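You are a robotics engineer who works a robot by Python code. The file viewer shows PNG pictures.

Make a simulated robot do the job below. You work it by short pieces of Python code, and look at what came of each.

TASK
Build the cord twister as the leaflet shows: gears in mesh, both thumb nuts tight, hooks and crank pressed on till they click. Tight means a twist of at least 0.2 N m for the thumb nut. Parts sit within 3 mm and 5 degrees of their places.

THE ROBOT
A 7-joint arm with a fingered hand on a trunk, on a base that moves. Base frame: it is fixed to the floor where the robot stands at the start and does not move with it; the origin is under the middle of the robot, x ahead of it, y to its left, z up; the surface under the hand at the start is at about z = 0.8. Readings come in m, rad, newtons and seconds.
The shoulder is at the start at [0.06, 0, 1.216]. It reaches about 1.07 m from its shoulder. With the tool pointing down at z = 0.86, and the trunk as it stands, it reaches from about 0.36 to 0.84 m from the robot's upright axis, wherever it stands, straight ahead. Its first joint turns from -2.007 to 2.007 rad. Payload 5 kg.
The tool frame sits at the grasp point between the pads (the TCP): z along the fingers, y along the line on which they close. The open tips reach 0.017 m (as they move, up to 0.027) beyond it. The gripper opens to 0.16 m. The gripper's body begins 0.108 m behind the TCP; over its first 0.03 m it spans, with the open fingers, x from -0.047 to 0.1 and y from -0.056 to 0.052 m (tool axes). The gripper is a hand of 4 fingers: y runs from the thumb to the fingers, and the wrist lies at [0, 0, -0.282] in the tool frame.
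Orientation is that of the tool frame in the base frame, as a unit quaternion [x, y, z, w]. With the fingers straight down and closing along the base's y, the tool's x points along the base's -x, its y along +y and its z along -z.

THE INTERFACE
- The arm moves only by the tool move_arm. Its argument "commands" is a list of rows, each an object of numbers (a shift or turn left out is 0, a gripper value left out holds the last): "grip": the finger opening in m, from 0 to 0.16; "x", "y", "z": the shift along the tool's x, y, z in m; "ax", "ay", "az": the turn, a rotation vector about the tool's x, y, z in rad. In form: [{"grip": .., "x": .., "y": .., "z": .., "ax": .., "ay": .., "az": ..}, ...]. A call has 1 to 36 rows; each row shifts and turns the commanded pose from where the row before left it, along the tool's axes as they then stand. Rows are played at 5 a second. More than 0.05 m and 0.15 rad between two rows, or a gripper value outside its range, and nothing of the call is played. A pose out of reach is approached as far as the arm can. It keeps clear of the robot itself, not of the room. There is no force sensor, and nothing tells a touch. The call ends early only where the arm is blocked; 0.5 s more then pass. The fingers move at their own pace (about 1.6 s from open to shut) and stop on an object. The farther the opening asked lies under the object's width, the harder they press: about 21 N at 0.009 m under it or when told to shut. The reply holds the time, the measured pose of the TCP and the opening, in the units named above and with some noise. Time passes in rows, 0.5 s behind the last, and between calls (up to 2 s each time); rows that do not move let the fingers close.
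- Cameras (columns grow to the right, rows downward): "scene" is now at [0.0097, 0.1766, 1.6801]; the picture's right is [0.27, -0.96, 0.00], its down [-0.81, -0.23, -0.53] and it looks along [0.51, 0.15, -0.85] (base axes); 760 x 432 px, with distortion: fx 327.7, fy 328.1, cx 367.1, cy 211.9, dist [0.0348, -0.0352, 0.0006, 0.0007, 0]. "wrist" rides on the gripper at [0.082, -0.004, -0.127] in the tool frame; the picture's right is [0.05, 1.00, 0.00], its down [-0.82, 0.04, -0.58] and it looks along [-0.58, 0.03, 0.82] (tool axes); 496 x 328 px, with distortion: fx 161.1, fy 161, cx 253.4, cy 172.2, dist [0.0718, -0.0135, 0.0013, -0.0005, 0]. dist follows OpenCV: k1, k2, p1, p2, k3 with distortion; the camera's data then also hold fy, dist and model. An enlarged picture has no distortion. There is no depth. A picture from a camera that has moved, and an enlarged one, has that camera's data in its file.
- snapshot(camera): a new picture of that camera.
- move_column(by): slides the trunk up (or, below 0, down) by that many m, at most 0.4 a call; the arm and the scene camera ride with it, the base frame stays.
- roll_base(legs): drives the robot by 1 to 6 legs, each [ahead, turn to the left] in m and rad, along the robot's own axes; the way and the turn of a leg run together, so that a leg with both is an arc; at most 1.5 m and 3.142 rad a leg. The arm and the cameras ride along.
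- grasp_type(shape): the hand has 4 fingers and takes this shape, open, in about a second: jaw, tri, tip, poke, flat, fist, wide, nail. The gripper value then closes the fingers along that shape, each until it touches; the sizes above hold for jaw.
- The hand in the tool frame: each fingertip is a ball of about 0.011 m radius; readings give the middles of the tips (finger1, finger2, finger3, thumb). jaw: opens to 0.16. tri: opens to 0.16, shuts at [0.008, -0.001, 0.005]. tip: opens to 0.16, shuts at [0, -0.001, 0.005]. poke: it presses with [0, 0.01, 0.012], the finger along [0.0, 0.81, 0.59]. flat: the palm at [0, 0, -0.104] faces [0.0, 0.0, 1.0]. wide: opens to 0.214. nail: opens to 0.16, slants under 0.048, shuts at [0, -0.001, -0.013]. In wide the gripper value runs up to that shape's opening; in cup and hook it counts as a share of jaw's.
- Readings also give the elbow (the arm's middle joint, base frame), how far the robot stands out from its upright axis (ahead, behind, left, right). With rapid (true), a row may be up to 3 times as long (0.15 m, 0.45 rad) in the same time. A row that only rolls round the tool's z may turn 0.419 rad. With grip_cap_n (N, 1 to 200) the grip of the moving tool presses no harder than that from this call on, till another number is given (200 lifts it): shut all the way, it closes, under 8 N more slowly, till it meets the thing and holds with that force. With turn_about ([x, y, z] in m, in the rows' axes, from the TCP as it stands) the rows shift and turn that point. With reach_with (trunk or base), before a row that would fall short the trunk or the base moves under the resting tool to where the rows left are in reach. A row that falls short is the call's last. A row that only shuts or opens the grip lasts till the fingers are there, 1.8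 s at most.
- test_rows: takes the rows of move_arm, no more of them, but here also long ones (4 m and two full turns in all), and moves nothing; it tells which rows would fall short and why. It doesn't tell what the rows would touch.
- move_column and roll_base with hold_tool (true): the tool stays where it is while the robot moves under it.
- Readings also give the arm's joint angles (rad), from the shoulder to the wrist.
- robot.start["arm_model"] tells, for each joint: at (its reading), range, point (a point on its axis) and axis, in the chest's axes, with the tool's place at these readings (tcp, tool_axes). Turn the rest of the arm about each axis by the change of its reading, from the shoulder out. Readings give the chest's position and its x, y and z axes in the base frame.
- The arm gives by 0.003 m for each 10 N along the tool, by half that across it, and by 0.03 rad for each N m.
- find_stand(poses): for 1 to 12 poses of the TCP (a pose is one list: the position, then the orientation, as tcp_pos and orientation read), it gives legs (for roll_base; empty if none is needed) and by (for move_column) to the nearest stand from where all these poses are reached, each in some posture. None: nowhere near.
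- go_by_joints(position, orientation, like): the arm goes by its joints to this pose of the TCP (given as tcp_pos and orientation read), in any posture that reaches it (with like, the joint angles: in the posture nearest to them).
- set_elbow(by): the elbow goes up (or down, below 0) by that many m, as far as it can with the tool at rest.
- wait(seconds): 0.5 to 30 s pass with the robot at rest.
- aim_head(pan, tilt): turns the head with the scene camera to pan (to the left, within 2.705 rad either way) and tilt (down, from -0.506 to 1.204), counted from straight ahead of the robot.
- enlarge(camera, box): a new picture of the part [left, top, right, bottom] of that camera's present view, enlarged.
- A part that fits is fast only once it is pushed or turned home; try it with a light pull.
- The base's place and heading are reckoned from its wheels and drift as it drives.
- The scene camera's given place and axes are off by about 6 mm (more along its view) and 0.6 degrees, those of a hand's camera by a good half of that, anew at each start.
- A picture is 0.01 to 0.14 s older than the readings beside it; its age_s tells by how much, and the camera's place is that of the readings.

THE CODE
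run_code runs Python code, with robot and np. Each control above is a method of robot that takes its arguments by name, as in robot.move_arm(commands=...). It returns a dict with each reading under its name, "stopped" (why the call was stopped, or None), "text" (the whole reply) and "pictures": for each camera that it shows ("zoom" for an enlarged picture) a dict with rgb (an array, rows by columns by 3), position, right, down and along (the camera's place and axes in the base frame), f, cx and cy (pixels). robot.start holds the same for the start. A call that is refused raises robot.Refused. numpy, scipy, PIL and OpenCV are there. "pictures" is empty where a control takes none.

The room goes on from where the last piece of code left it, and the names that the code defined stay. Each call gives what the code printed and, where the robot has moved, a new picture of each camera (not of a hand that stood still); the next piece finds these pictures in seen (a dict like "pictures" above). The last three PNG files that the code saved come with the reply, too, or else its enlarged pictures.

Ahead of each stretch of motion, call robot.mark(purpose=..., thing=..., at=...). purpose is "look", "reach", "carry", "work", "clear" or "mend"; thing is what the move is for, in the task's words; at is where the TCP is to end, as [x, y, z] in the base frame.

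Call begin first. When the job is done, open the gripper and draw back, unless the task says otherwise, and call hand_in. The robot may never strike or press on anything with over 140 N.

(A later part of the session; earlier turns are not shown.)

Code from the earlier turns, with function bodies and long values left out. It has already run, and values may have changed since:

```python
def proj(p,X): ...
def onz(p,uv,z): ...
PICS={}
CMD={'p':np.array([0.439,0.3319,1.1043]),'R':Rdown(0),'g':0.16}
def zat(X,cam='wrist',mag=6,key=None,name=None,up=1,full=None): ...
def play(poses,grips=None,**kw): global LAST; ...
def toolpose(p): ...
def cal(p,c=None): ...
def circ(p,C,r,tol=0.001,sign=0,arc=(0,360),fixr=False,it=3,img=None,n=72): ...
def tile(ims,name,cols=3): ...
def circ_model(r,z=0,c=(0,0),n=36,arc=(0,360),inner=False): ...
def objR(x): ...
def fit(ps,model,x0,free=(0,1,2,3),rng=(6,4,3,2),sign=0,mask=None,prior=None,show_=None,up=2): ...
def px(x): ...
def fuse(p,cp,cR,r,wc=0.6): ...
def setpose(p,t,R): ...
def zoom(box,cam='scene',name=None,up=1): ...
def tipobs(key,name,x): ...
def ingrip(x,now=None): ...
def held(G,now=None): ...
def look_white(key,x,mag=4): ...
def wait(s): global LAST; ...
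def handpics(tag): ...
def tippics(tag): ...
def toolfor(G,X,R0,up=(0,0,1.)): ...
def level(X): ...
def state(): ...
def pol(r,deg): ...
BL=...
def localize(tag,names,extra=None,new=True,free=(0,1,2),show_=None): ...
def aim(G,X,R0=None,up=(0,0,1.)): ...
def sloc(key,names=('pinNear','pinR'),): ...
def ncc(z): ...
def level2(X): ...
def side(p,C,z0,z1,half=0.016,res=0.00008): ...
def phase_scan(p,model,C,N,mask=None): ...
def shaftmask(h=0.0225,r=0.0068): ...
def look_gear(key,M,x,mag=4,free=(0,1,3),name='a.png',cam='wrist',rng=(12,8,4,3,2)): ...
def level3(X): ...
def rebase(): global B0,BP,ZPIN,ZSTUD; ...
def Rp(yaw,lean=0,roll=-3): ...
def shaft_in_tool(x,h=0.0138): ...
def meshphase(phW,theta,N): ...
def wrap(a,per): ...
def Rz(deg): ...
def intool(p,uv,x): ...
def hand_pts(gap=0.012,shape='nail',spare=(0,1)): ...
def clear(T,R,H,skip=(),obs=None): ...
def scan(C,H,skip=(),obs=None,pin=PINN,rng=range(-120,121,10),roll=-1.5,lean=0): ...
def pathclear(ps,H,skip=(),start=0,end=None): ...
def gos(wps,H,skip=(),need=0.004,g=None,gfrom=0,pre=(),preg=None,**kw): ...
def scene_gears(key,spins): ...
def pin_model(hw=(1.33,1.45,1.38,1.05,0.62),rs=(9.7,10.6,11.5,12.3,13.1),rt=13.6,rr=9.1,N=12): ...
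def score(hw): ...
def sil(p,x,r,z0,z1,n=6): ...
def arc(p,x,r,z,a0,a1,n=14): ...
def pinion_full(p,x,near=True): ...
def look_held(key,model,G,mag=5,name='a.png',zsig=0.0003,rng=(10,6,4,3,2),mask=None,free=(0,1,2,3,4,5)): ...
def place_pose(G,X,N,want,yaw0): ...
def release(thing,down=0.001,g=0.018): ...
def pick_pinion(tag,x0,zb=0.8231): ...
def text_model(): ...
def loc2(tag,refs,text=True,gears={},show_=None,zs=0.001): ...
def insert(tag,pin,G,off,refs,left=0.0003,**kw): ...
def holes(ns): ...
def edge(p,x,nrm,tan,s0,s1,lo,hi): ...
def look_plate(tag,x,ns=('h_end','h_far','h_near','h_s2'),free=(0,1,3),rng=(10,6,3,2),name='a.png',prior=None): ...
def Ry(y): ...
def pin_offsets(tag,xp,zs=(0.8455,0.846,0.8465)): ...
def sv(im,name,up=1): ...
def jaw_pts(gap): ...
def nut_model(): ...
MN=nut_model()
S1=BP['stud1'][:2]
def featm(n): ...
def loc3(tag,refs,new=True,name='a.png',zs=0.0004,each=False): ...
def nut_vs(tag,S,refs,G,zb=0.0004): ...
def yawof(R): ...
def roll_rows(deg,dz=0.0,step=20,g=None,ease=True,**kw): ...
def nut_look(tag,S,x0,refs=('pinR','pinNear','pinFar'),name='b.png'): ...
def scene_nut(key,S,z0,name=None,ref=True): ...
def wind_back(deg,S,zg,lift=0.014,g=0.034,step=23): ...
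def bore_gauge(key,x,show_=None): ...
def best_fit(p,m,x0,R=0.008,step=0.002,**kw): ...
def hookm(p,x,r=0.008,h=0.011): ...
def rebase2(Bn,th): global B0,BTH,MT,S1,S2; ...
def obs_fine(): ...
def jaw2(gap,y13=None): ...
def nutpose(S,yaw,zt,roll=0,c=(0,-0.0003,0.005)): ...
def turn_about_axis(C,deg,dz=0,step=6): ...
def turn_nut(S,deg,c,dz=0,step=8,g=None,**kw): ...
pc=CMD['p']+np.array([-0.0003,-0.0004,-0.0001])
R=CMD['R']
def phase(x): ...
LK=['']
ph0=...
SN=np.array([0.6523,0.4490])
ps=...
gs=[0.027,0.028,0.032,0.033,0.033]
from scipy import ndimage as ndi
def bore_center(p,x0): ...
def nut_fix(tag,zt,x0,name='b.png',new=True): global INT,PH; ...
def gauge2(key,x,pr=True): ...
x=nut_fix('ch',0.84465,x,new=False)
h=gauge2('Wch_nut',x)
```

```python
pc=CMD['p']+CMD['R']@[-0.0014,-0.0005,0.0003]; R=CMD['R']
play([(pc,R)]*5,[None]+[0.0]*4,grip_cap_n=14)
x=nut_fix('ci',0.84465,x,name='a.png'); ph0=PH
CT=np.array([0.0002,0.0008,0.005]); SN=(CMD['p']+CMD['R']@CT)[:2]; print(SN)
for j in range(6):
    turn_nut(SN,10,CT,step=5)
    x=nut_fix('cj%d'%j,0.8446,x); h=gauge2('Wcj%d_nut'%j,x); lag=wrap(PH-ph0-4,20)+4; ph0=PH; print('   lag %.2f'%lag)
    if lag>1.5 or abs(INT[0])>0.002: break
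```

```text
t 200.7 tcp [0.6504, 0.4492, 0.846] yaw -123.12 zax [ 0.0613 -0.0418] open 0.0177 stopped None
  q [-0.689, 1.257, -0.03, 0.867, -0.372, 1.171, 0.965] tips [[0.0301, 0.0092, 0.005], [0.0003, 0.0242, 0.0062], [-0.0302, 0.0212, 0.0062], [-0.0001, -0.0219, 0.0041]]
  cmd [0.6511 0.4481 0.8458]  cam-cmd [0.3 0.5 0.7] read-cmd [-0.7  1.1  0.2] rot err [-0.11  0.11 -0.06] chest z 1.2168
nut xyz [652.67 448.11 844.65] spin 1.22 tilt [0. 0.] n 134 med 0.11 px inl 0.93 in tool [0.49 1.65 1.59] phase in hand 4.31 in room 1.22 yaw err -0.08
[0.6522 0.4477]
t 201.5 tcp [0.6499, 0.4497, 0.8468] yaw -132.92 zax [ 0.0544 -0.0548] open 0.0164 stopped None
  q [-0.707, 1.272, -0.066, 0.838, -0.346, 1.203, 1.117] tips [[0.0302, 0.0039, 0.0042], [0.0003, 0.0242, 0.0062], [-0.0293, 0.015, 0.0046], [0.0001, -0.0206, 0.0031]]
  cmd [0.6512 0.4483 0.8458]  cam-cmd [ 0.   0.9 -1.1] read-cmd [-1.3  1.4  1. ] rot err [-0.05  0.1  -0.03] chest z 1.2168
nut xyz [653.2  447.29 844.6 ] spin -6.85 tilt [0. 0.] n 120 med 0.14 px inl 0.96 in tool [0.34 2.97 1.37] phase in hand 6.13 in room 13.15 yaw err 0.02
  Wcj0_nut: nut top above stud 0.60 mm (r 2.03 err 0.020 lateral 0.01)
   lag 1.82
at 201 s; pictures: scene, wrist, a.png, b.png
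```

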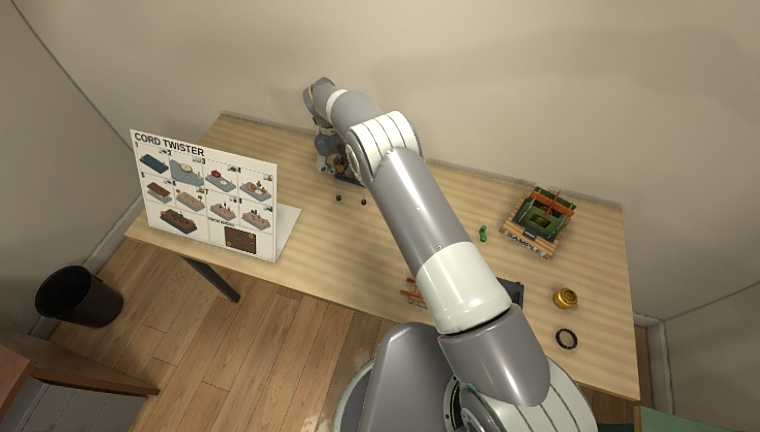

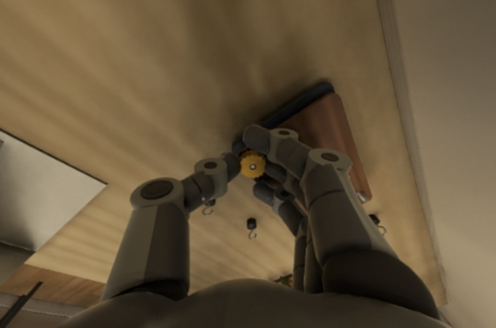

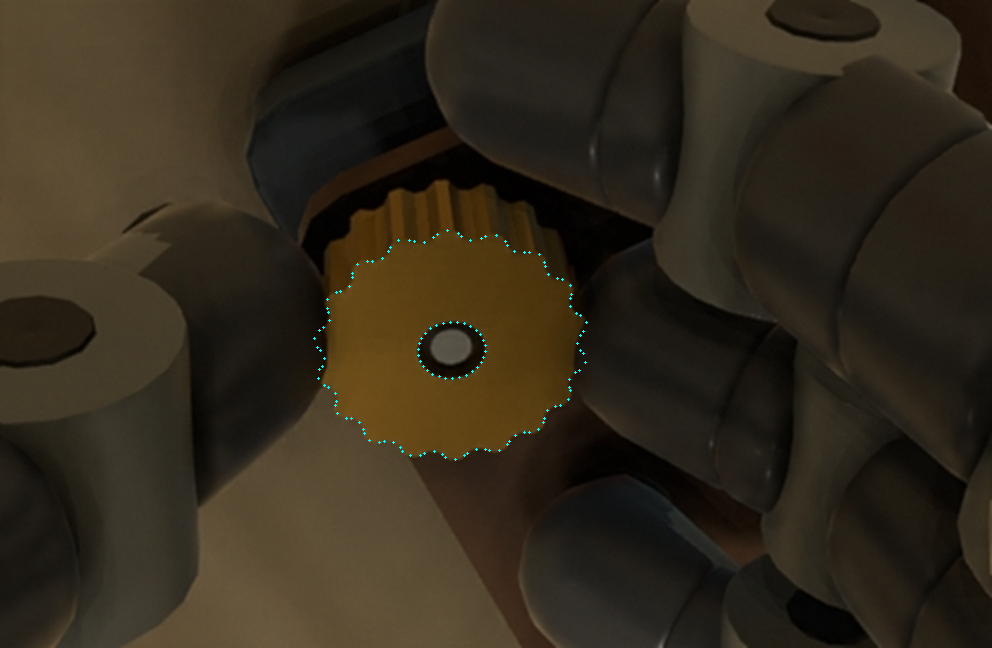

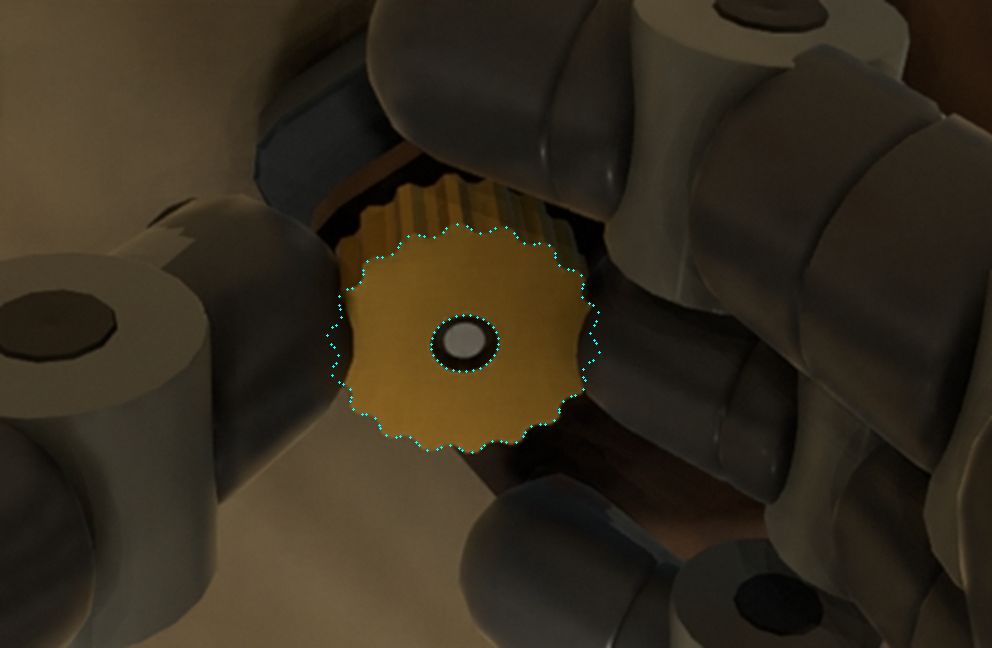

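```python
CT=np.array([0.0002,0.0022,0.005]); SN=np.array([0.6526,0.4475])
for j in range(1,7):
    turn_nut(SN,10,CT,step=5)
    x=nut_fix('cj%d'%j,0.8446,x); h=gauge2('Wcj%d_nut'%j,x); lag=wrap(PH-ph0-4,20)+4; ph0=PH; print('   lag %.2f'%lag)
    if lag>3.5 or abs(INT[0])>0.002: break
```

```text
t 202.2 tcp [0.6501, 0.4502, 0.8467] yaw -143.24 zax [ 0.048 -0.062] open 0.0166 stopped None
  q [-0.723, 1.288, -0.103, 0.808, -0.318, 1.237, 1.271] tips [[0.0302, 0.0039, 0.0042], [0.0003, 0.0242, 0.0062], [-0.0293, 0.015, 0.0046], [0.0001, -0.0206, 0.0031]]
  cmd [0.6509 0.4494 0.8458]  cam-cmd [ 0.2  1.1 -0.3] read-cmd [-0.8  0.8  0.9] rot err [-0.02 -0.01 -0.32] chest z 1.2169
nut xyz [652.96 447.67 844.6 ] spin 3.00 tilt [0. 0.] n 120 med 0.18 px inl 0.95 in tool [0.4  3.18 1.66] phase in hand 6.28 in room 3.00 yaw err -0.29
  Wcj1_nut: nut top above stud 0.59 mm (r 2.04 err 0.020 lateral 0.01)
   lag 0.15
t 202.9 tcp [0.651, 0.4504, 0.8454] yaw -153.15 zax [ 0.036  -0.0736] open 0.0166 stopped None
  q [-0.735, 1.307, -0.138, 0.77, -0.295, 1.278, 1.415] tips [[0.0302, 0.0039, 0.0042], [0.0, 0.025, 0.0062], [-0.0293, 0.015, 0.0046], [0.0001, -0.0206, 0.0031]]
  cmd [0.6512 0.4497 0.8458]  cam-cmd [ 0.5  1.1 -0.8] read-cmd [-0.2  0.7 -0.4] rot err [-0.2  -0.13 -0.12] chest z 1.2168
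nut xyz [653.51 447.63 844.6 ] spin -6.76 tilt [0. 0.] n 116 med 0.09 px inl 0.99 in tool [0.72 3.34 1.02] phase in hand 6.37 in room 13.24 yaw err -0.13
  Wcj2_nut: nut top above stud 0.55 mm (r 2.03 err 0.018 lateral -0.01)
   lag 0.09
t 203.5 tcp [0.6515, 0.4506, 0.8454] yaw -162.97 zax [ 0.0277 -0.0767] open 0.0161 stopped None
  q [-0.744, 1.326, -0.171, 0.733, -0.271, 1.316, 1.559] tips [[0.0302, 0.0039, 0.0042], [0.0, 0.025, 0.0062], [-0.0293, 0.015, 0.0046], [0.0001, -0.0206, 0.0031]]
  cmd [0.6517 0.4499 0.8458]  cam-cmd [-0.6  0.6  0.1] read-cmd [-0.2  0.7 -0.4] rot err [-0.15 -0.27  0.13] chest z 1.2168
nut xyz [652.97 447.42 844.6 ] spin 3.60 tilt [0. 0.] n 118 med 0.13 px inl 0.96 in tool [0.64 3.18 1.33] phase in hand 6.52 in room 3.60 yaw err 0.08
  Wcj3_nut: nut top above stud 0.53 mm (r 2.03 err 0.017 lateral -0.01)
   lag 0.15
t 204.3 tcp [0.6508, 0.4517, 0.8449] yaw -173.35 zax [ 0.0106 -0.0794] open 0.0161 stopped None
  q [-0.744, 1.349, -0.197, 0.689, -0.244, 1.361, 1.703] tips [[0.0302, 0.0039, 0.0042], [-0.0004, 0.0242, 0.0061], [-0.0293, 0.015, 0.0046], [0.0001, -0.0206, 0.0031]]
  cmd [0.6521 0.45   0.8458]  cam-cmd [ 0.   0.1 -0. ] read-cmd [-1.3  1.7 -0.9] rot err [ 0.02 -0.02 -0.27] chest z 1.2169
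nut xyz [652.87 447.78 844.6 ] spin -6.56 tilt [0. 0.] n 116 med 0.09 px inl 0.97 in tool [0.87 2.92 1.1 ] phase in hand 6.75 in room 13.44 yaw err -0.31
  Wcj4_nut: nut top above stud 0.52 mm (r 2.04 err 0.022 lateral 0.01)
   lag 0.23
t 205.0 tcp [0.6513, 0.4518, 0.8449] yaw 176.89 zax [-0.0001 -0.078 ] open 0.0161 stopped None
  q [-0.747, 1.365, -0.225, 0.661, -0.22, 1.391, 1.852] tips [[0.0302, 0.0039, 0.0042], [-0.0004, 0.0242, 0.0061], [-0.0293, 0.015, 0.0046], [0.0001, -0.0206, 0.0031]]
  cmd [0.6525 0.4501 0.8458]  cam-cmd [ 0.5  0.7 -0.3] read-cmd [-1.2  1.7 -0.9] rot err [ 0.1  -0.24 -0.04] chest z 1.2178
nut xyz [653.13 447.87 844.6 ] spin 3.87 tilt [0. 0.] n 117 med 0.09 px inl 0.97 in tool [1.01 2.94 0.98] phase in hand 6.95 in room 3.87 yaw err -0.07
  Wcj5_nut: nut top above stud 0.49 mm (r 2.03 err 0.017 lateral 0.00)
   lag 0.20
t 205.7 tcp [0.6529, 0.4519, 0.8457] yaw 167.02 zax [-0.019  -0.0783] open 0.0161 stopped None
  q [-0.745, 1.393, -0.253, 0.606, -0.199, 1.447, 1.991] tips [[0.0302, 0.0039, 0.0042], [-0.0004, 0.0242, 0.0061], [-0.0293, 0.015, 0.0046], [0.0001, -0.0206, 0.0031]]
  cmd [0.653  0.4501 0.8458]  cam-cmd [0.5 0.3 0.5] read-cmd [-0.1  1.8 -0.1] rot err [-0.01  0.17 -0.01] chest z 1.2178
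nut xyz [653.02 447.59 844.6 ] spin -6.03 tilt [0. 0.] n 116 med 0.18 px inl 0.98 in tool [0.62 3.04 1.56] phase in hand 6.96 in room 13.97 yaw err 0.01
  Wcj6_nut: nut top above stud 0.47 mm (r 2.05 err 0.024 lateral 0.00)
   lag 0.02
at 206 s; pictures: scene, wrist, b.png
```

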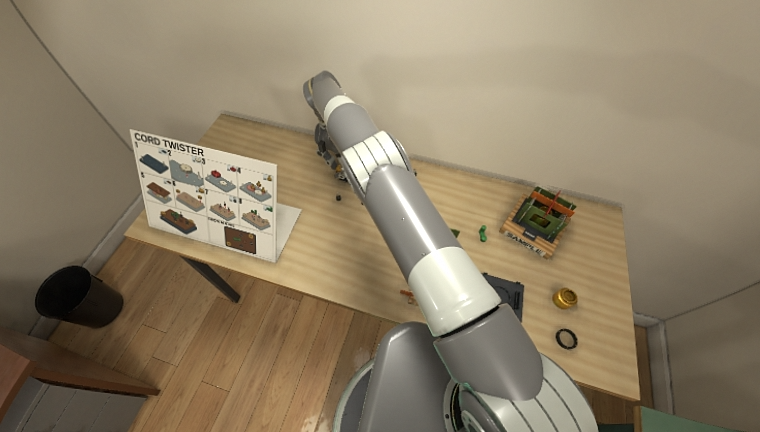

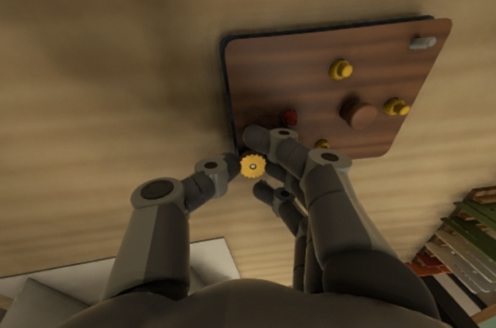

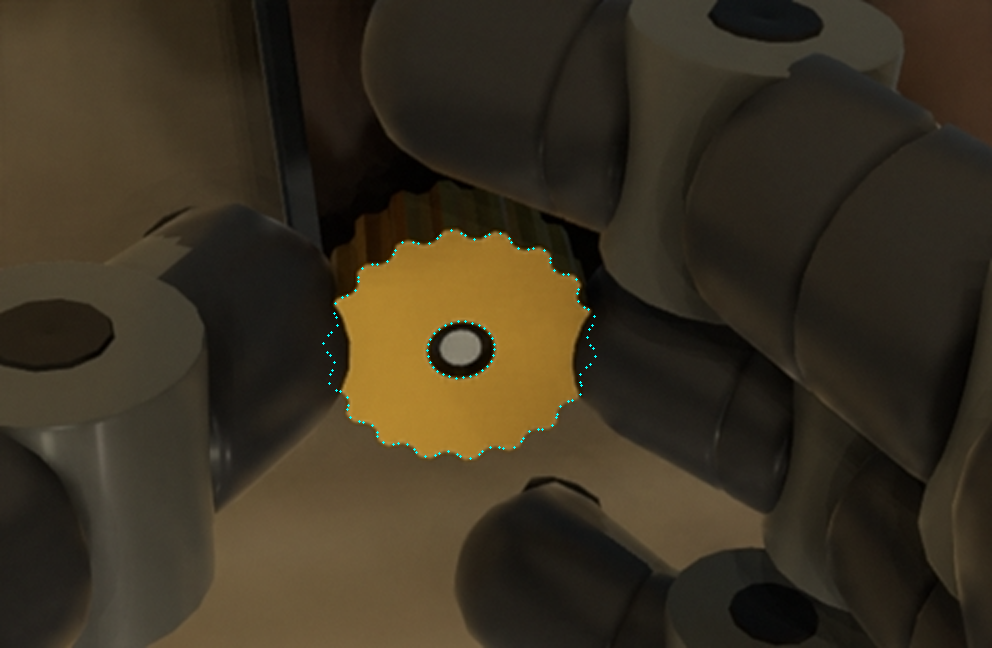

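```python
turn_nut(SN,22,CT,step=8)
x=nut_fix('ck',0.8444,x); h=gauge2('Wck_nut',x); lag=wrap(PH-ph0-4,20)+4; ph0=PH; print('   lag %.2f'%lag)
d=loc3('ck',['pinFar','pinEnd','stud2'],each=True)
rebase2(np.array([0.6529,0.4476])-BL['stud1'],0); d=loc3('ck',['pinFar','pinEnd','stud2'],new=False,each=True)
for nm,H in (('open',jaw2(0.031)),('shut',jaw2(0.025,0.008))):
    print(nm,[(y,round(c[0]*1000,1)) for y in range(-50,-231,-5) for c in [clear(*nutpose(S1,y,0.8411,-4.5,c=(0,0.001,0.005)),H,skip=('stud1',),obs=obs_fine())]])
```

```text
t 206.6 tcp [0.6544, 0.4515, 0.8459] yaw 144.94 zax [-0.0413 -0.0645] open 0.016 stopped None
  q [-0.742, 1.419, -0.305, 0.56, -0.141, 1.494, 2.33] tips [[0.0302, 0.0039, 0.0042], [-0.0004, 0.0242, 0.0061], [-0.0293, 0.015, 0.0046], [0.0001, -0.0206, 0.0031]]
  cmd [0.6539 0.4497 0.8458]  cam-cmd [ 0.7  0.6 -2. ] read-cmd [0.5 1.8 0.1] rot err [-0.17 -0.16 -0.04] chest z 1.2178
nut xyz [653.27 447.6  844.4 ] spin -8.04 tilt [0. 0.] n 113 med 0.09 px inl 0.98 in tool [0.83 2.99 0.96] phase in hand 7.02 in room 11.96 yaw err -0.05
  Wck_nut: nut top above stud 0.41 mm (r 2.03 err 0.018 lateral 0.01)
   lag 0.05
   pinFar [ 0.44 -0.74] n 19 med 0.55 px inl 0.53
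   pinEnd [ 0.11 -1.51] n 24 med 0.31 px inl 0.79
base seen shifted by mm [ 0.17 -1.5   0.03] n 40 med 0.46 px inl 0.68
   pinFar [-0.27 -0.34] n 23 med 0.49 px inl 0.74
   pinEnd [-0.32  0.13] n 24 med 0.31 px inl 0.79
Traceback (most recent call last):
  File "code128", line 4, in <module>
    rebase2(np.array([0.6529,0.4476])-BL['stud1'],0); d=loc3('ck',['pinFar','pinEnd','stud2'],new=False,each=True)
                                                        ~~~~^^^^^^^^^^^^^^^^^^^^^^^^^^^^^^^^^^^^^^^^^^^^^^^^^^^^^^
  File "code102", line 15, in loc3
    z=zat(np.r_[BP[n][:2],0.84],key='W%s_%s'%(tag,n),full=full) if new else PICS['W%s_%s'%(tag,n)]
                                                                            ~~~~^^^^^^^^^^^^^^^^^^
KeyError: 'Wck_stud2'
at 207 s; pictures: scene, wrist, b.png, a.png
```

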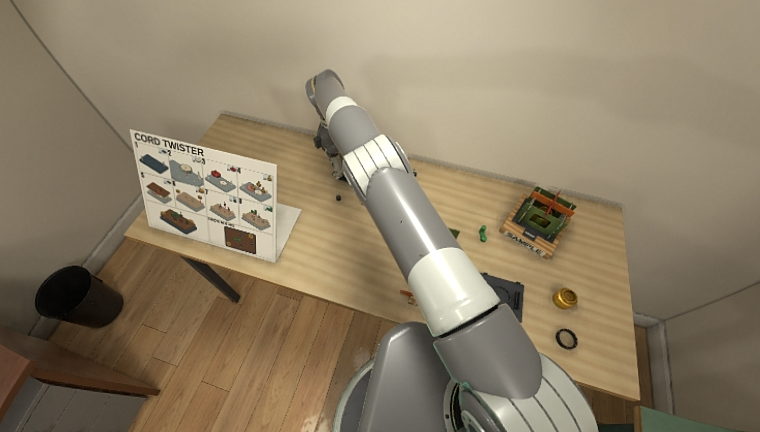

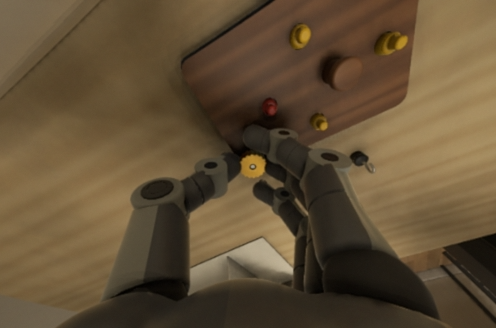

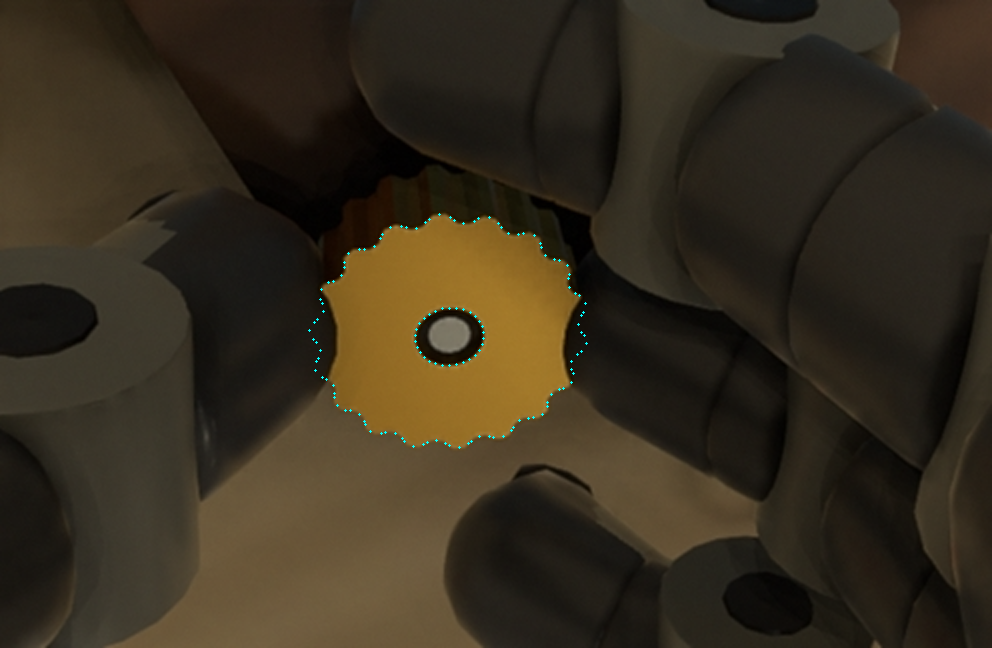

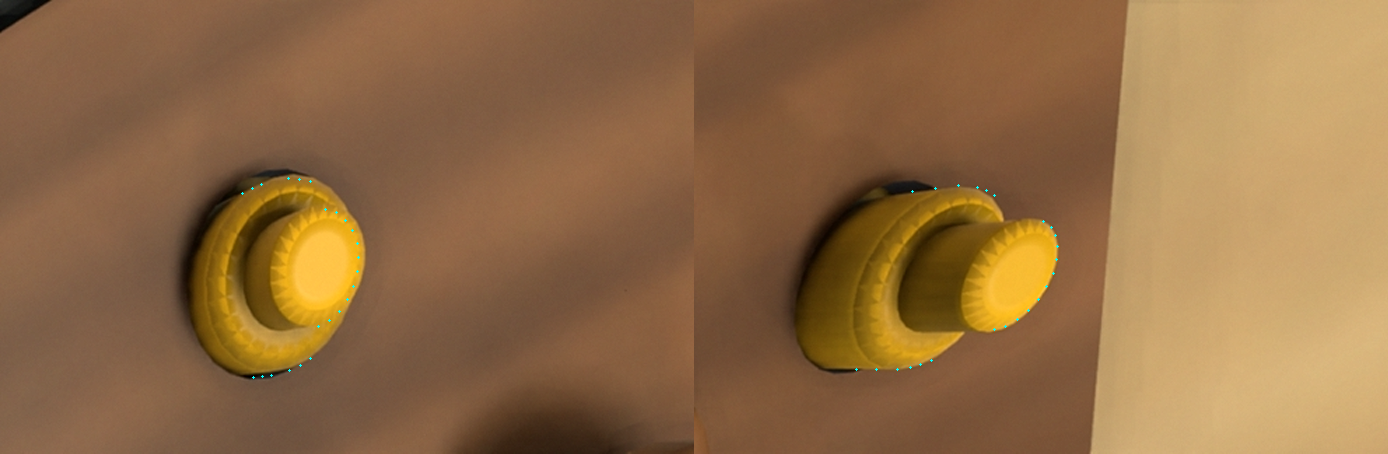

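```python
for nm,H in (('open',jaw2(0.031)),('shut',jaw2(0.025,0.008))):
    print(nm,[(y,round(c[0]*1000,1)) for y in range(-50,-101,-5) for c in [clear(*nutpose(S1,y,0.8411,-4.5,c=(0,0.001,0.005)),H,skip=('stud1',),obs=obs_fine())]])
def deep_back(S,y0,y1,zt,roll=-4.5,g=0.031,lift=0.016,c=(0.0001,0.0008,0.005)):
    p0,R0=CMD['p'].copy(),CMD['R'].copy()
    ps=[(p0,R0),nutpose(S,y0+1,zt+0.006,roll,c),nutpose(S,y0+6,zt+0.012,roll,c)]
    n=int(np.ceil((y1-y0-12)/8.3)); ps+=[nutpose(S,y0+6+(y1-y0-12)*(j+1)/n,zt+lift,roll,c) for j in range(n)]
    ps+=[nutpose(S,y1-1,zt+0.007,roll,c),nutpose(S,y1,zt+0.002,roll,c),nutpose(S,y1,zt,roll,c)]
    return ps,[g]*len(ps)
ps,gs=deep_back(S1,-215,-68,0.8411)
cs=[(round(yawof(Q)),round(c[0]*1000,1)) for p_,Q in ps for c in [clear(p_,Q,jaw2(0.031),skip=('stud1',),obs=obs_fine())]]; print(cs)
if min(c[1] for c in cs)>1.5:
    play(ps,gs)
    x=nut_fix('cl',0.8444,np.r_[S1,0.8444]); h=gauge2('Wcl_nut',x)
```

```text
open [(-50, np.float64(16.3)), (-55, np.float64(13.0)), (-60, np.float64(9.7)), (-65, np.float64(6.6)), (-70, np.float64(3.7)), (-75, np.float64(1.3)), (-80, np.float64(-0.6)), (-85, np.float64(-1.7)), (-90, np.float64(-3.5)), (-95, np.float64(-3.8)), (-100, np.float64(-3.3))]
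shut [(-50, np.float64(7.2)), (-55, np.float64(6.3)), (-60, np.float64(5.9)), (-65, np.float64(6.0)), (-70, np.float64(5.9)), (-75, np.float64(5.6)), (-80, np.float64(5.4)), (-85, np.float64(5.8)), (-90, np.float64(6.4)), (-95, np.float64(7.7)), (-100, np.float64(9.1))]
[(145, np.float64(9.5)), (146, np.float64(11.3)), (151, np.float64(9.8)), (159, np.float64(8.2)), (167, np.float64(5.9)), (175, np.float64(5.4)), (-177, np.float64(6.7)), (-169, np.float64(9.6)), (-161, np.float64(13.1)), (-153, np.float64(17.3)), (-145, np.float64(15.8)), (-138, np.float64(15.3)), (-130, np.float64(15.8)), (-122, np.float64(17.2)), (-114, np.float64(13.2)), (-106, np.float64(9.6)), (-98, np.float64(6.6)), (-90, np.float64(5.3)), (-82, np.float64(5.8)), (-74, np.float64(8.0)), (-69, np.float64(6.4)), (-68, np.float64(5.5)), (-68, np.float64(4.8))]
t 212.4 tcp [0.6521, 0.4468, 0.8454] yaw -68.05 zax [0.0722 0.0284] open 0.0312 stopped None
  q [-0.569, 1.203, 0.183, 0.986, -0.529, 1.047, 0.115] tips [[0.0299, 0.0256, 0.0057], [-0.0004, 0.0259, 0.0061], [-0.03, 0.0264, 0.0074], [-0.0001, -0.0278, 0.0044]]
  cmd [0.6518 0.4471 0.846 ]  cam-cmd [ 0.8 -0.5 -0.8] read-cmd [ 0.3 -0.3 -0.6] rot err [-0.21 -0.04 -0.06] chest z 1.215
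nut xyz [653.72 447.82 844.4 ] spin -7.95 tilt [0. 0.] n 136 med 0.07 px inl 0.94 in tool [0.38 1.7  1.25] phase in hand 0.10 in room 12.05 yaw err -0.05
  Wcl_nut: nut top above stud 0.40 mm (r 2.01 err 0.012 lateral -0.00)
at 213 s; pictures: scene, wrist, b.png
```

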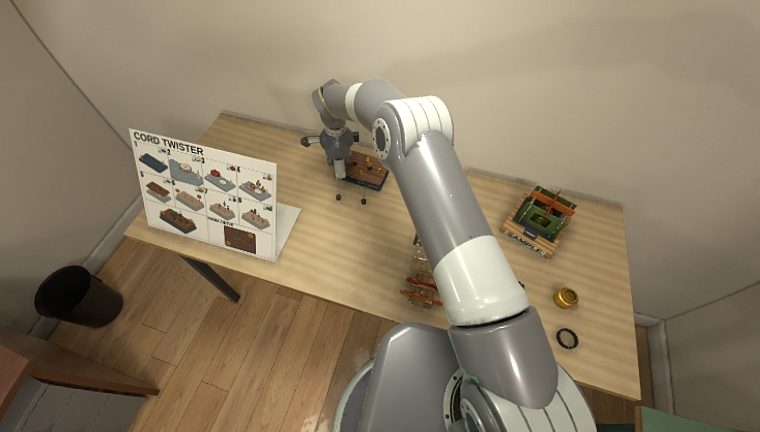

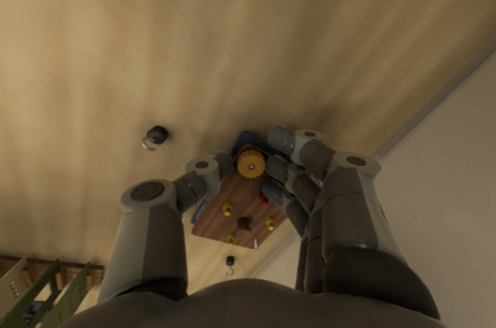

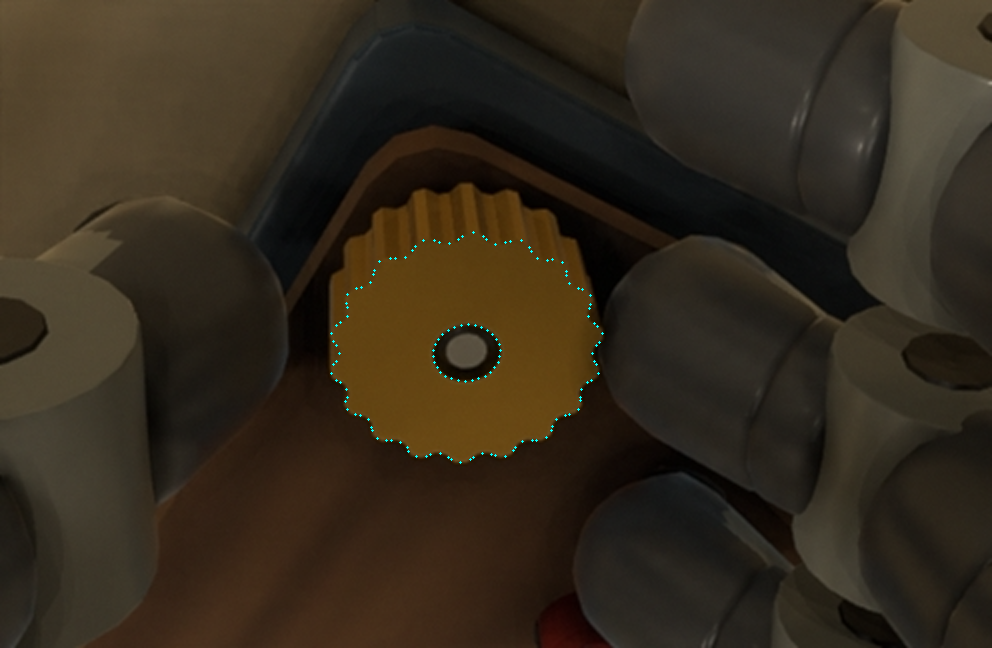

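```python
pc=CMD['p']+CMD['R']@[0.0001,0.0003,0.0]; R=CMD['R']
play([(pc,R)]*4,[0.0]*4,grip_cap_n=14)
x=nut_fix('cm',0.8444,x,name='a.png'); ph0=PH
SN=np.array([0.6531,0.4476]); LAGS=[]
for j in range(9):
    CT=np.array([0.0002,np.clip(INT[1]-0.0005,0,0.003),0.005])
    turn_nut(SN,16,CT,step=8)
    x=nut_fix('cn%d'%j,0.8443,x); h=gauge2('Wcn%d_nut'%j,x); lag=wrap(PH-ph0-8,20)+8; ph0=PH; print('   lag %.2f'%lag)
    if lag>2.5 or abs(INT[0])>0.002: break
```

```text
t 214.2 tcp [0.6511, 0.448, 0.8469] yaw -68.13 zax [0.0744 0.0244] open 0.0152 stopped None
  q [-0.571, 1.203, 0.182, 0.984, -0.529, 1.049, 0.115] tips [[0.0298, 0.0093, 0.0056], [-0.0004, 0.0259, 0.0061], [-0.0296, 0.0095, 0.0061], [0.0002, -0.0242, 0.0042]]
  cmd [0.6521 0.4473 0.846 ]  cam-cmd [ 0.8 -0.6 -0.2] read-cmd [-1.   0.7  0.9] rot err [-0.27 -0.12 -0.07] chest z 1.215
nut xyz [653.44 448.12 844.4 ] spin -7.98 tilt [0. 0.] n 134 med 0.10 px inl 0.99 in tool [0.23 1.47 1.99] phase in hand 0.11 in room 12.02 yaw err -0.09
t 215.1 tcp [0.6491, 0.4491, 0.8459] yaw -83.91 zax [0.0734 0.0039] open 0.0131 stopped None
  q [-0.609, 1.208, 0.119, 0.965, -0.482, 1.073, 0.367] tips [[0.0305, 0.0031, 0.003], [0.0005, 0.025, 0.0056], [-0.0298, 0.0025, 0.003], [0.0001, -0.0203, 0.0037]]
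  cmd [0.6518 0.4473 0.846 ]  cam-cmd [-1.8 -0.4 -0.3] read-cmd [-2.7  1.8 -0.1] rot err [-0.3   0.27  0.17] chest z 1.215
nut xyz [653.71 447.96 844.3 ] spin 16.88 tilt [0. 0.] n 121 med 0.21 px inl 0.97 in tool [-0.18  3.38  1.84] phase in hand 0.75 in room 16.88 yaw err 0.14
  Wcn0_nut: nut top above stud 0.33 mm (r 2.02 err 0.021 lateral 0.01)
   lag 0.64
t 216.0 tcp [0.6489, 0.4495, 0.8455] yaw -100.14 zax [ 0.0779 -0.0183] open 0.0132 stopped None
  q [-0.649, 1.215, 0.054, 0.948, -0.433, 1.091, 0.628] tips [[0.0305, 0.0031, 0.003], [0.0005, 0.025, 0.0056], [-0.0298, 0.0025, 0.003], [0.0002, -0.0192, 0.0027]]
  cmd [0.6498 0.448  0.846 ]  cam-cmd [-0.7 -1.  -0.8] read-cmd [-0.9  1.5 -0.5] rot err [-0.11  0.04 -0.24] chest z 1.215
nut xyz [653.08 447.81 844.3 ] spin 0.77 tilt [0. 0.] n 113 med 0.19 px inl 0.90 in tool [0.32 3.7  1.57] phase in hand 0.97 in room 0.77 yaw err -0.20
  Wcn1_nut: nut top above stud 0.30 mm (r 2.02 err 0.018 lateral 0.00)
   lag 0.22
t 216.8 tcp [0.6489, 0.45, 0.8462] yaw -115.92 zax [ 0.0699 -0.0364] open 0.0132 stopped None
  q [-0.682, 1.236, -0.007, 0.902, -0.387, 1.141, 0.866] tips [[0.0305, 0.0031, 0.003], [0.0005, 0.025, 0.0056], [-0.0298, 0.0025, 0.003], [0.0002, -0.0192, 0.0027]]
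  cmd [0.65   0.4489 0.846 ]  cam-cmd [-1.3  0.9 -0.2] read-cmd [-1.1  1.1  0.2] rot err [-0.04  0.03  0.02] chest z 1.215
nut xyz [652.72 448.04 844.3 ] spin 5.05 tilt [0. 0.] n 120 med 0.25 px inl 0.94 in tool [0.18 3.76 2.04] phase in hand 1.00 in room 5.05 yaw err 0.05
  Wcn2_nut: nut top above stud 0.29 mm (r 2.02 err 0.015 lateral 0.00)
   lag 0.03
t 217.6 tcp [0.6493, 0.4501, 0.8454] yaw -131.94 zax [ 0.0593 -0.0545] open 0.0132 stopped None
  q [-0.71, 1.264, -0.066, 0.845, -0.347, 1.201, 1.101] tips [[0.0305, 0.0031, 0.003], [0.0005, 0.025, 0.0056], [-0.0298, 0.0025, 0.003], [0.0002, -0.0192, 0.0027]]
  cmd [0.6505 0.4497 0.846 ]  cam-cmd [-0.8  0.  -2.4] read-cmd [-1.2  0.4 -0.6] rot err [-0.05  0.07  0.04] chest z 1.215
nut xyz [653.05 447.61 844.3 ] spin 8.99 tilt [0. 0.] n 121 med 0.11 px inl 0.99 in tool [0.52 3.87 0.98] phase in hand 0.94 in room 8.99 yaw err 0.05
  Wcn3_nut: nut top above stud 0.23 mm (r 2.02 err 0.018 lateral -0.01)
   lag -0.06
t 218.3 tcp [0.6505, 0.4501, 0.8455] yaw -148.17 zax [ 0.04   -0.0675] open 0.013 stopped None
  q [-0.731, 1.295, -0.124, 0.785, -0.305, 1.267, 1.339] tips [[0.0305, 0.0031, 0.003], [0.0005, 0.025, 0.0056], [-0.0298, 0.0025, 0.003], [0.0002, -0.0192, 0.0027]]
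  cmd [0.6511 0.4504 0.846 ]  cam-cmd [-0.1 -0.2  0.6] read-cmd [-0.6 -0.3 -0.5] rot err [-0.2   0.02 -0.1 ] chest z 1.215
nut xyz [653.04 446.89 844.3 ] spin -7.16 tilt [0. 0.] n 120 med 0.19 px inl 0.99 in tool [0.1  3.79 2.06] phase in hand 0.97 in room 12.84 yaw err -0.13
  Wcn4_nut: nut top above stud 0.16 mm (r 2.04 err 0.021 lateral -0.00)
   lag 0.03
t 219.2 tcp [0.6523, 0.4518, 0.8449] yaw -164.47 zax [ 0.0204 -0.0759] open 0.013 stopped None
  q [-0.742, 1.333, -0.176, 0.714, -0.267, 1.34, 1.571] tips [[0.0305, 0.0031, 0.003], [0.0005, 0.025, 0.0056], [-0.0298, 0.0025, 0.003], [0.0002, -0.0192, 0.0027]]
  cmd [0.652  0.4508 0.846 ]  cam-cmd [-0.4 -0.  -0.5] read-cmd [ 0.3  1.  -1.1] rot err [-0.06  0.13 -0.45] chest z 1.215
nut xyz [653.28 447.69 844.3 ] spin -3.52 tilt [0. 0.] n 120 med 0.09 px inl 0.97 in tool [0.36 3.58 1.44] phase in hand 0.94 in room 16.48 yaw err -0.46
  Wcn5_nut: nut top above stud 0.16 mm (r 2.03 err 0.017 lateral 0.00)
   lag -0.04
t 219.9 tcp [0.6526, 0.4534, 0.8451] yaw 179.89 zax [-0.0001 -0.08  ] open 0.0129 stopped None
  q [-0.747, 1.367, -0.222, 0.649, -0.232, 1.405, 1.799] tips [[0.0305, 0.0031, 0.003], [0.0005, 0.025, 0.0056], [-0.0298, 0.0025, 0.003], [0.0002, -0.0192, 0.0027]]
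  cmd [0.6529 0.451  0.846 ]  cam-cmd [-0.7 -0.2  0.3] read-cmd [-0.3  2.4 -0.9] rot err [-0.06  0.12 -0.25] chest z 1.215
nut xyz [652.67 447.95 844.3 ] spin 0.74 tilt [0. 0.] n 120 med 0.16 px inl 0.99 in tool [0.15 3.68 1.83] phase in hand 0.93 in room 0.74 yaw err -0.19
  Wcn6_nut: nut top above stud 0.09 mm (r 2.04 err 0.023 lateral -0.00)
   lag -0.01
t 220.7 tcp [0.6552, 0.4528, 0.8463] yaw 163.65 zax [-0.0215 -0.0797] open 0.0129 stopped None
  q [-0.745, 1.398, -0.265, 0.59, -0.195, 1.466, 2.04] tips [[0.0305, 0.0031, 0.003], [0.0005, 0.025, 0.0056], [-0.0298, 0.0025, 0.003], [0.0002, -0.0192, 0.0027]]
  cmd [0.6538 0.4509 0.846 ]  cam-cmd [ 0.8 -0.1 -0.8] read-cmd [1.4 1.9 0.3] rot err [-0.14  0.02 -0.38] chest z 1.215
nut xyz [653.67 447.93 844.3 ] spin 4.59 tilt [0. 0.] n 123 med 0.23 px inl 0.98 in tool [0.11 3.6  1.84] phase in hand 0.95 in room 4.59 yaw err -0.36
  Wcn7_nut: nut top above stud 0.06 mm (r 2.05 err 0.021 lateral 0.01)
   lag 0.02
t 221.4 tcp [0.6549, 0.4517, 0.8455] yaw 148.05 zax [-0.0387 -0.07  ] open 0.0127 stopped None
  q [-0.744, 1.417, -0.304, 0.555, -0.155, 1.504, 2.281] tips [[0.0305, 0.0031, 0.003], [0.0005, 0.025, 0.0056], [-0.0298, 0.0025, 0.003], [0.0004, -0.0201, 0.003]]
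  cmd [0.6547 0.4506 0.846 ]  cam-cmd [ 0.2  0.5 -0.2] read-cmd [ 0.2  1.1 -0.5] rot err [-0.28 -0.16 -0.1 ] chest z 1.2151
nut xyz [653.29 448.07 844.3 ] spin 8.98 tilt [0. 0.] n 119 med 0.16 px inl 0.97 in tool [0.29 3.33 1.75] phase in hand 1.01 in room 8.98 yaw err -0.04
  Wcn8_nut: nut top above stud 0.02 mm (r 2.04 err 0.010 lateral -0.00)
   lag 0.06
at 221 s; pictures: scene, wrist, a.png, b.png
```

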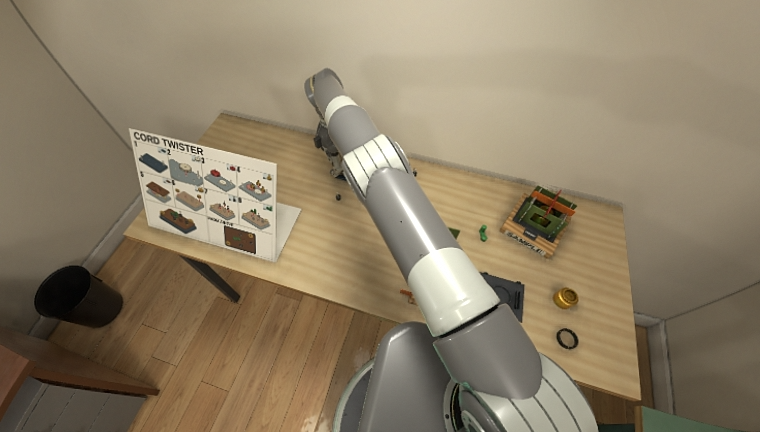

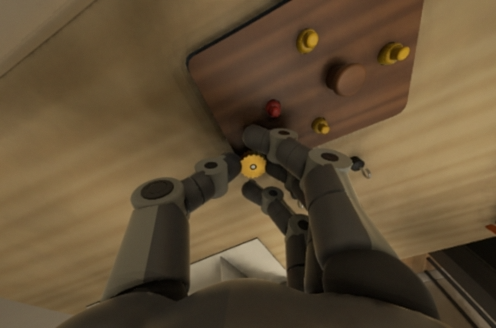

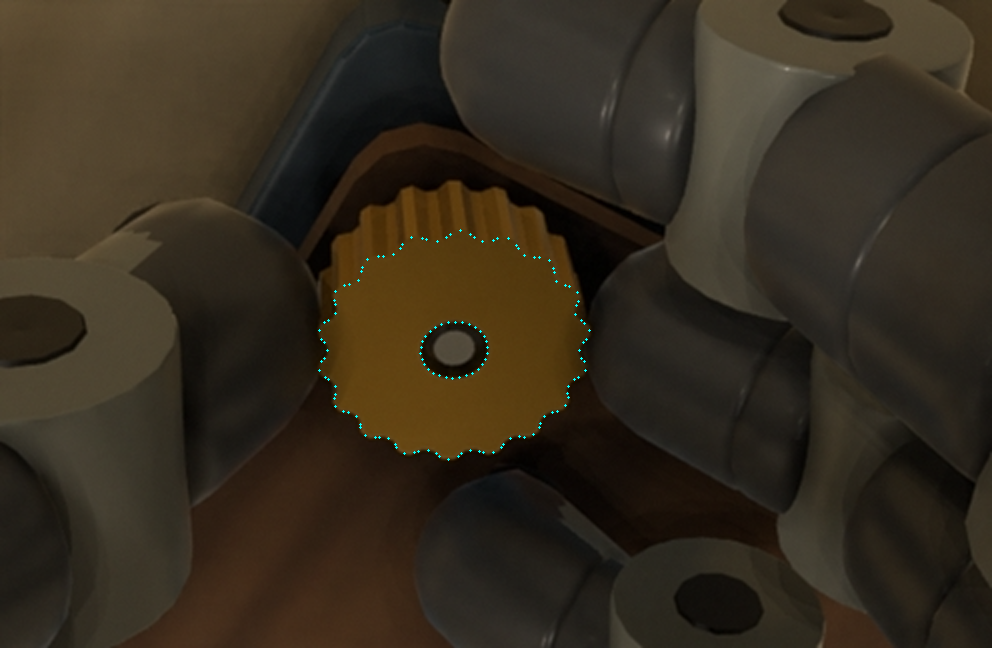

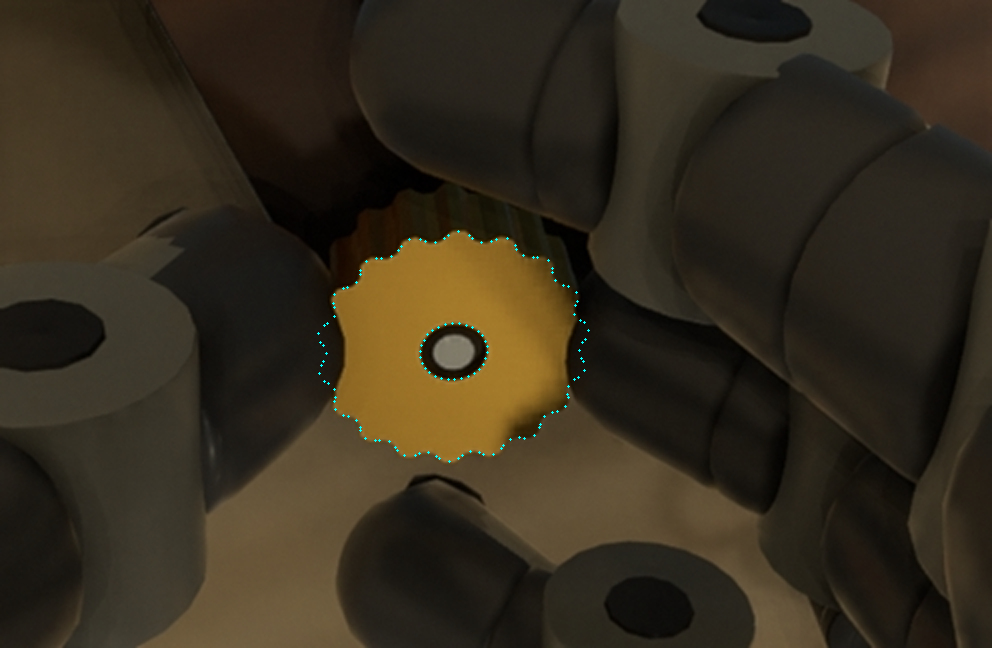

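```python
ps,gs=deep_back(SN,-212,-68,0.8410,c=(0.0001,0.0012,0.005))
# let the hand glide back to the centre as the fingers open
ps[0]=((ps[0][0]+nutpose(SN,-212,0.841,-4.5,(0.0001,0.0012,0.005))[0])/2,ps[0][1]); gs=[0.032]*len(ps)
play(ps,gs)
x=nut_fix('co',0.8440,np.r_[SN,0.8440]); h=gauge2('Wco_nut',x)
pc=CMD['p']+CMD['R']@[np.clip(INT[0]-0.0002,-0.001,0.001),np.clip(INT[1]-0.002,-0.001,0.001),0.0]; R=CMD['R']
play([(pc,R)]*4,[0.0]*4,grip_cap_n=14)
x=nut_fix('cp',0.8440,x,name='a.png'); ph0=PH
for j in range(9):
    CT=np.array([0.0002,0.0032,0.005])
    turn_nut(SN,12,CT,step=6)
    x=nut_fix('cq%d'%j,0.8440,x); h=gauge2('Wcq%d_nut'%j,x); lag=wrap(PH-ph0-8,20)+8; ph0=PH; print('   lag %.2f'%lag)
    if lag>2.5 or abs(INT[0])>0.002: break
```

```text
t 226.9 tcp [0.6514, 0.4482, 0.8447] yaw -68.30 zax [0.0739 0.0271] open 0.0329 stopped None
  q [-0.579, 1.203, 0.166, 0.979, -0.508, 1.052, 0.108] tips [[0.03, 0.0261, 0.0051], [-0.0002, 0.0267, 0.0054], [-0.0309, 0.0266, 0.0061], [-0.0001, -0.0289, 0.0041]]
  cmd [0.6517 0.4469 0.8459]  cam-cmd [-0.3  0.8  1.1] read-cmd [-0.3  1.3 -1.2] rot err [-0.21 -0.06 -0.36] chest z 1.2133
nut xyz [652.97 447.27 844.  ] spin 8.99 tilt [0. 0.] n 135 med 0.18 px inl 0.94 in tool [-0.91  1.1   1.96] phase in hand 17.31 in room 8.99 yaw err -0.33
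  Wco_nut: nut top above stud -0.01 mm (r 2.03 err 0.022 lateral 0.02)
t 228.2 tcp [0.6501, 0.4459, 0.8473] yaw -68.46 zax [0.0723 0.0281] open 0.017 stopped None
  q [-0.578, 1.197, 0.166, 0.99, -0.508, 1.047, 0.112] tips [[0.0296, 0.012, 0.0051], [0.0, 0.0255, 0.0075], [-0.03, 0.0146, 0.006], [-0.0001, -0.0231, 0.004]]
  cmd [0.6512 0.4457 0.8458]  cam-cmd [-0.4  1.4 -0.4] read-cmd [-1.1  0.2  1.5] rot err [-0.12 -0.16 -0.41] chest z 1.2133
nut xyz [652.58 447.44 844.  ] spin 8.90 tilt [0. 0.] n 133 med 0.14 px inl 0.97 in tool [0.45 2.02 2.38] phase in hand 17.33 in room 8.90 yaw err -0.43
t 229.1 tcp [0.649, 0.4482, 0.8459] yaw -80.42 zax [0.0741 0.0133] open 0.0134 stopped None
  q [-0.606, 1.201, 0.12, 0.977, -0.469, 1.059, 0.3] tips [[0.0305, 0.0024, 0.0037], [0.0, 0.0255, 0.0075], [-0.0303, 0.0058, 0.0044], [0.0, -0.0203, 0.003]]
  cmd [0.6496 0.4468 0.8458]  cam-cmd [ 0.3  0.2 -1. ] read-cmd [-0.6  1.4  0.1] rot err [ 0.07  0.22 -0.24] chest z 1.2132
nut xyz [652.73 447.87 844.  ] spin 8.79 tilt [0. 0.] n 115 med 0.13 px inl 0.95 in tool [-0.05  3.14  1.74] phase in hand 9.12 in room 8.79 yaw err -0.32
  Wcq0_nut: nut top above stud -0.04 mm (r 2.02 err 0.020 lateral 0.01)
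   lag 11.79
at 229 s; pictures: scene, wrist, a.png, b.png
```

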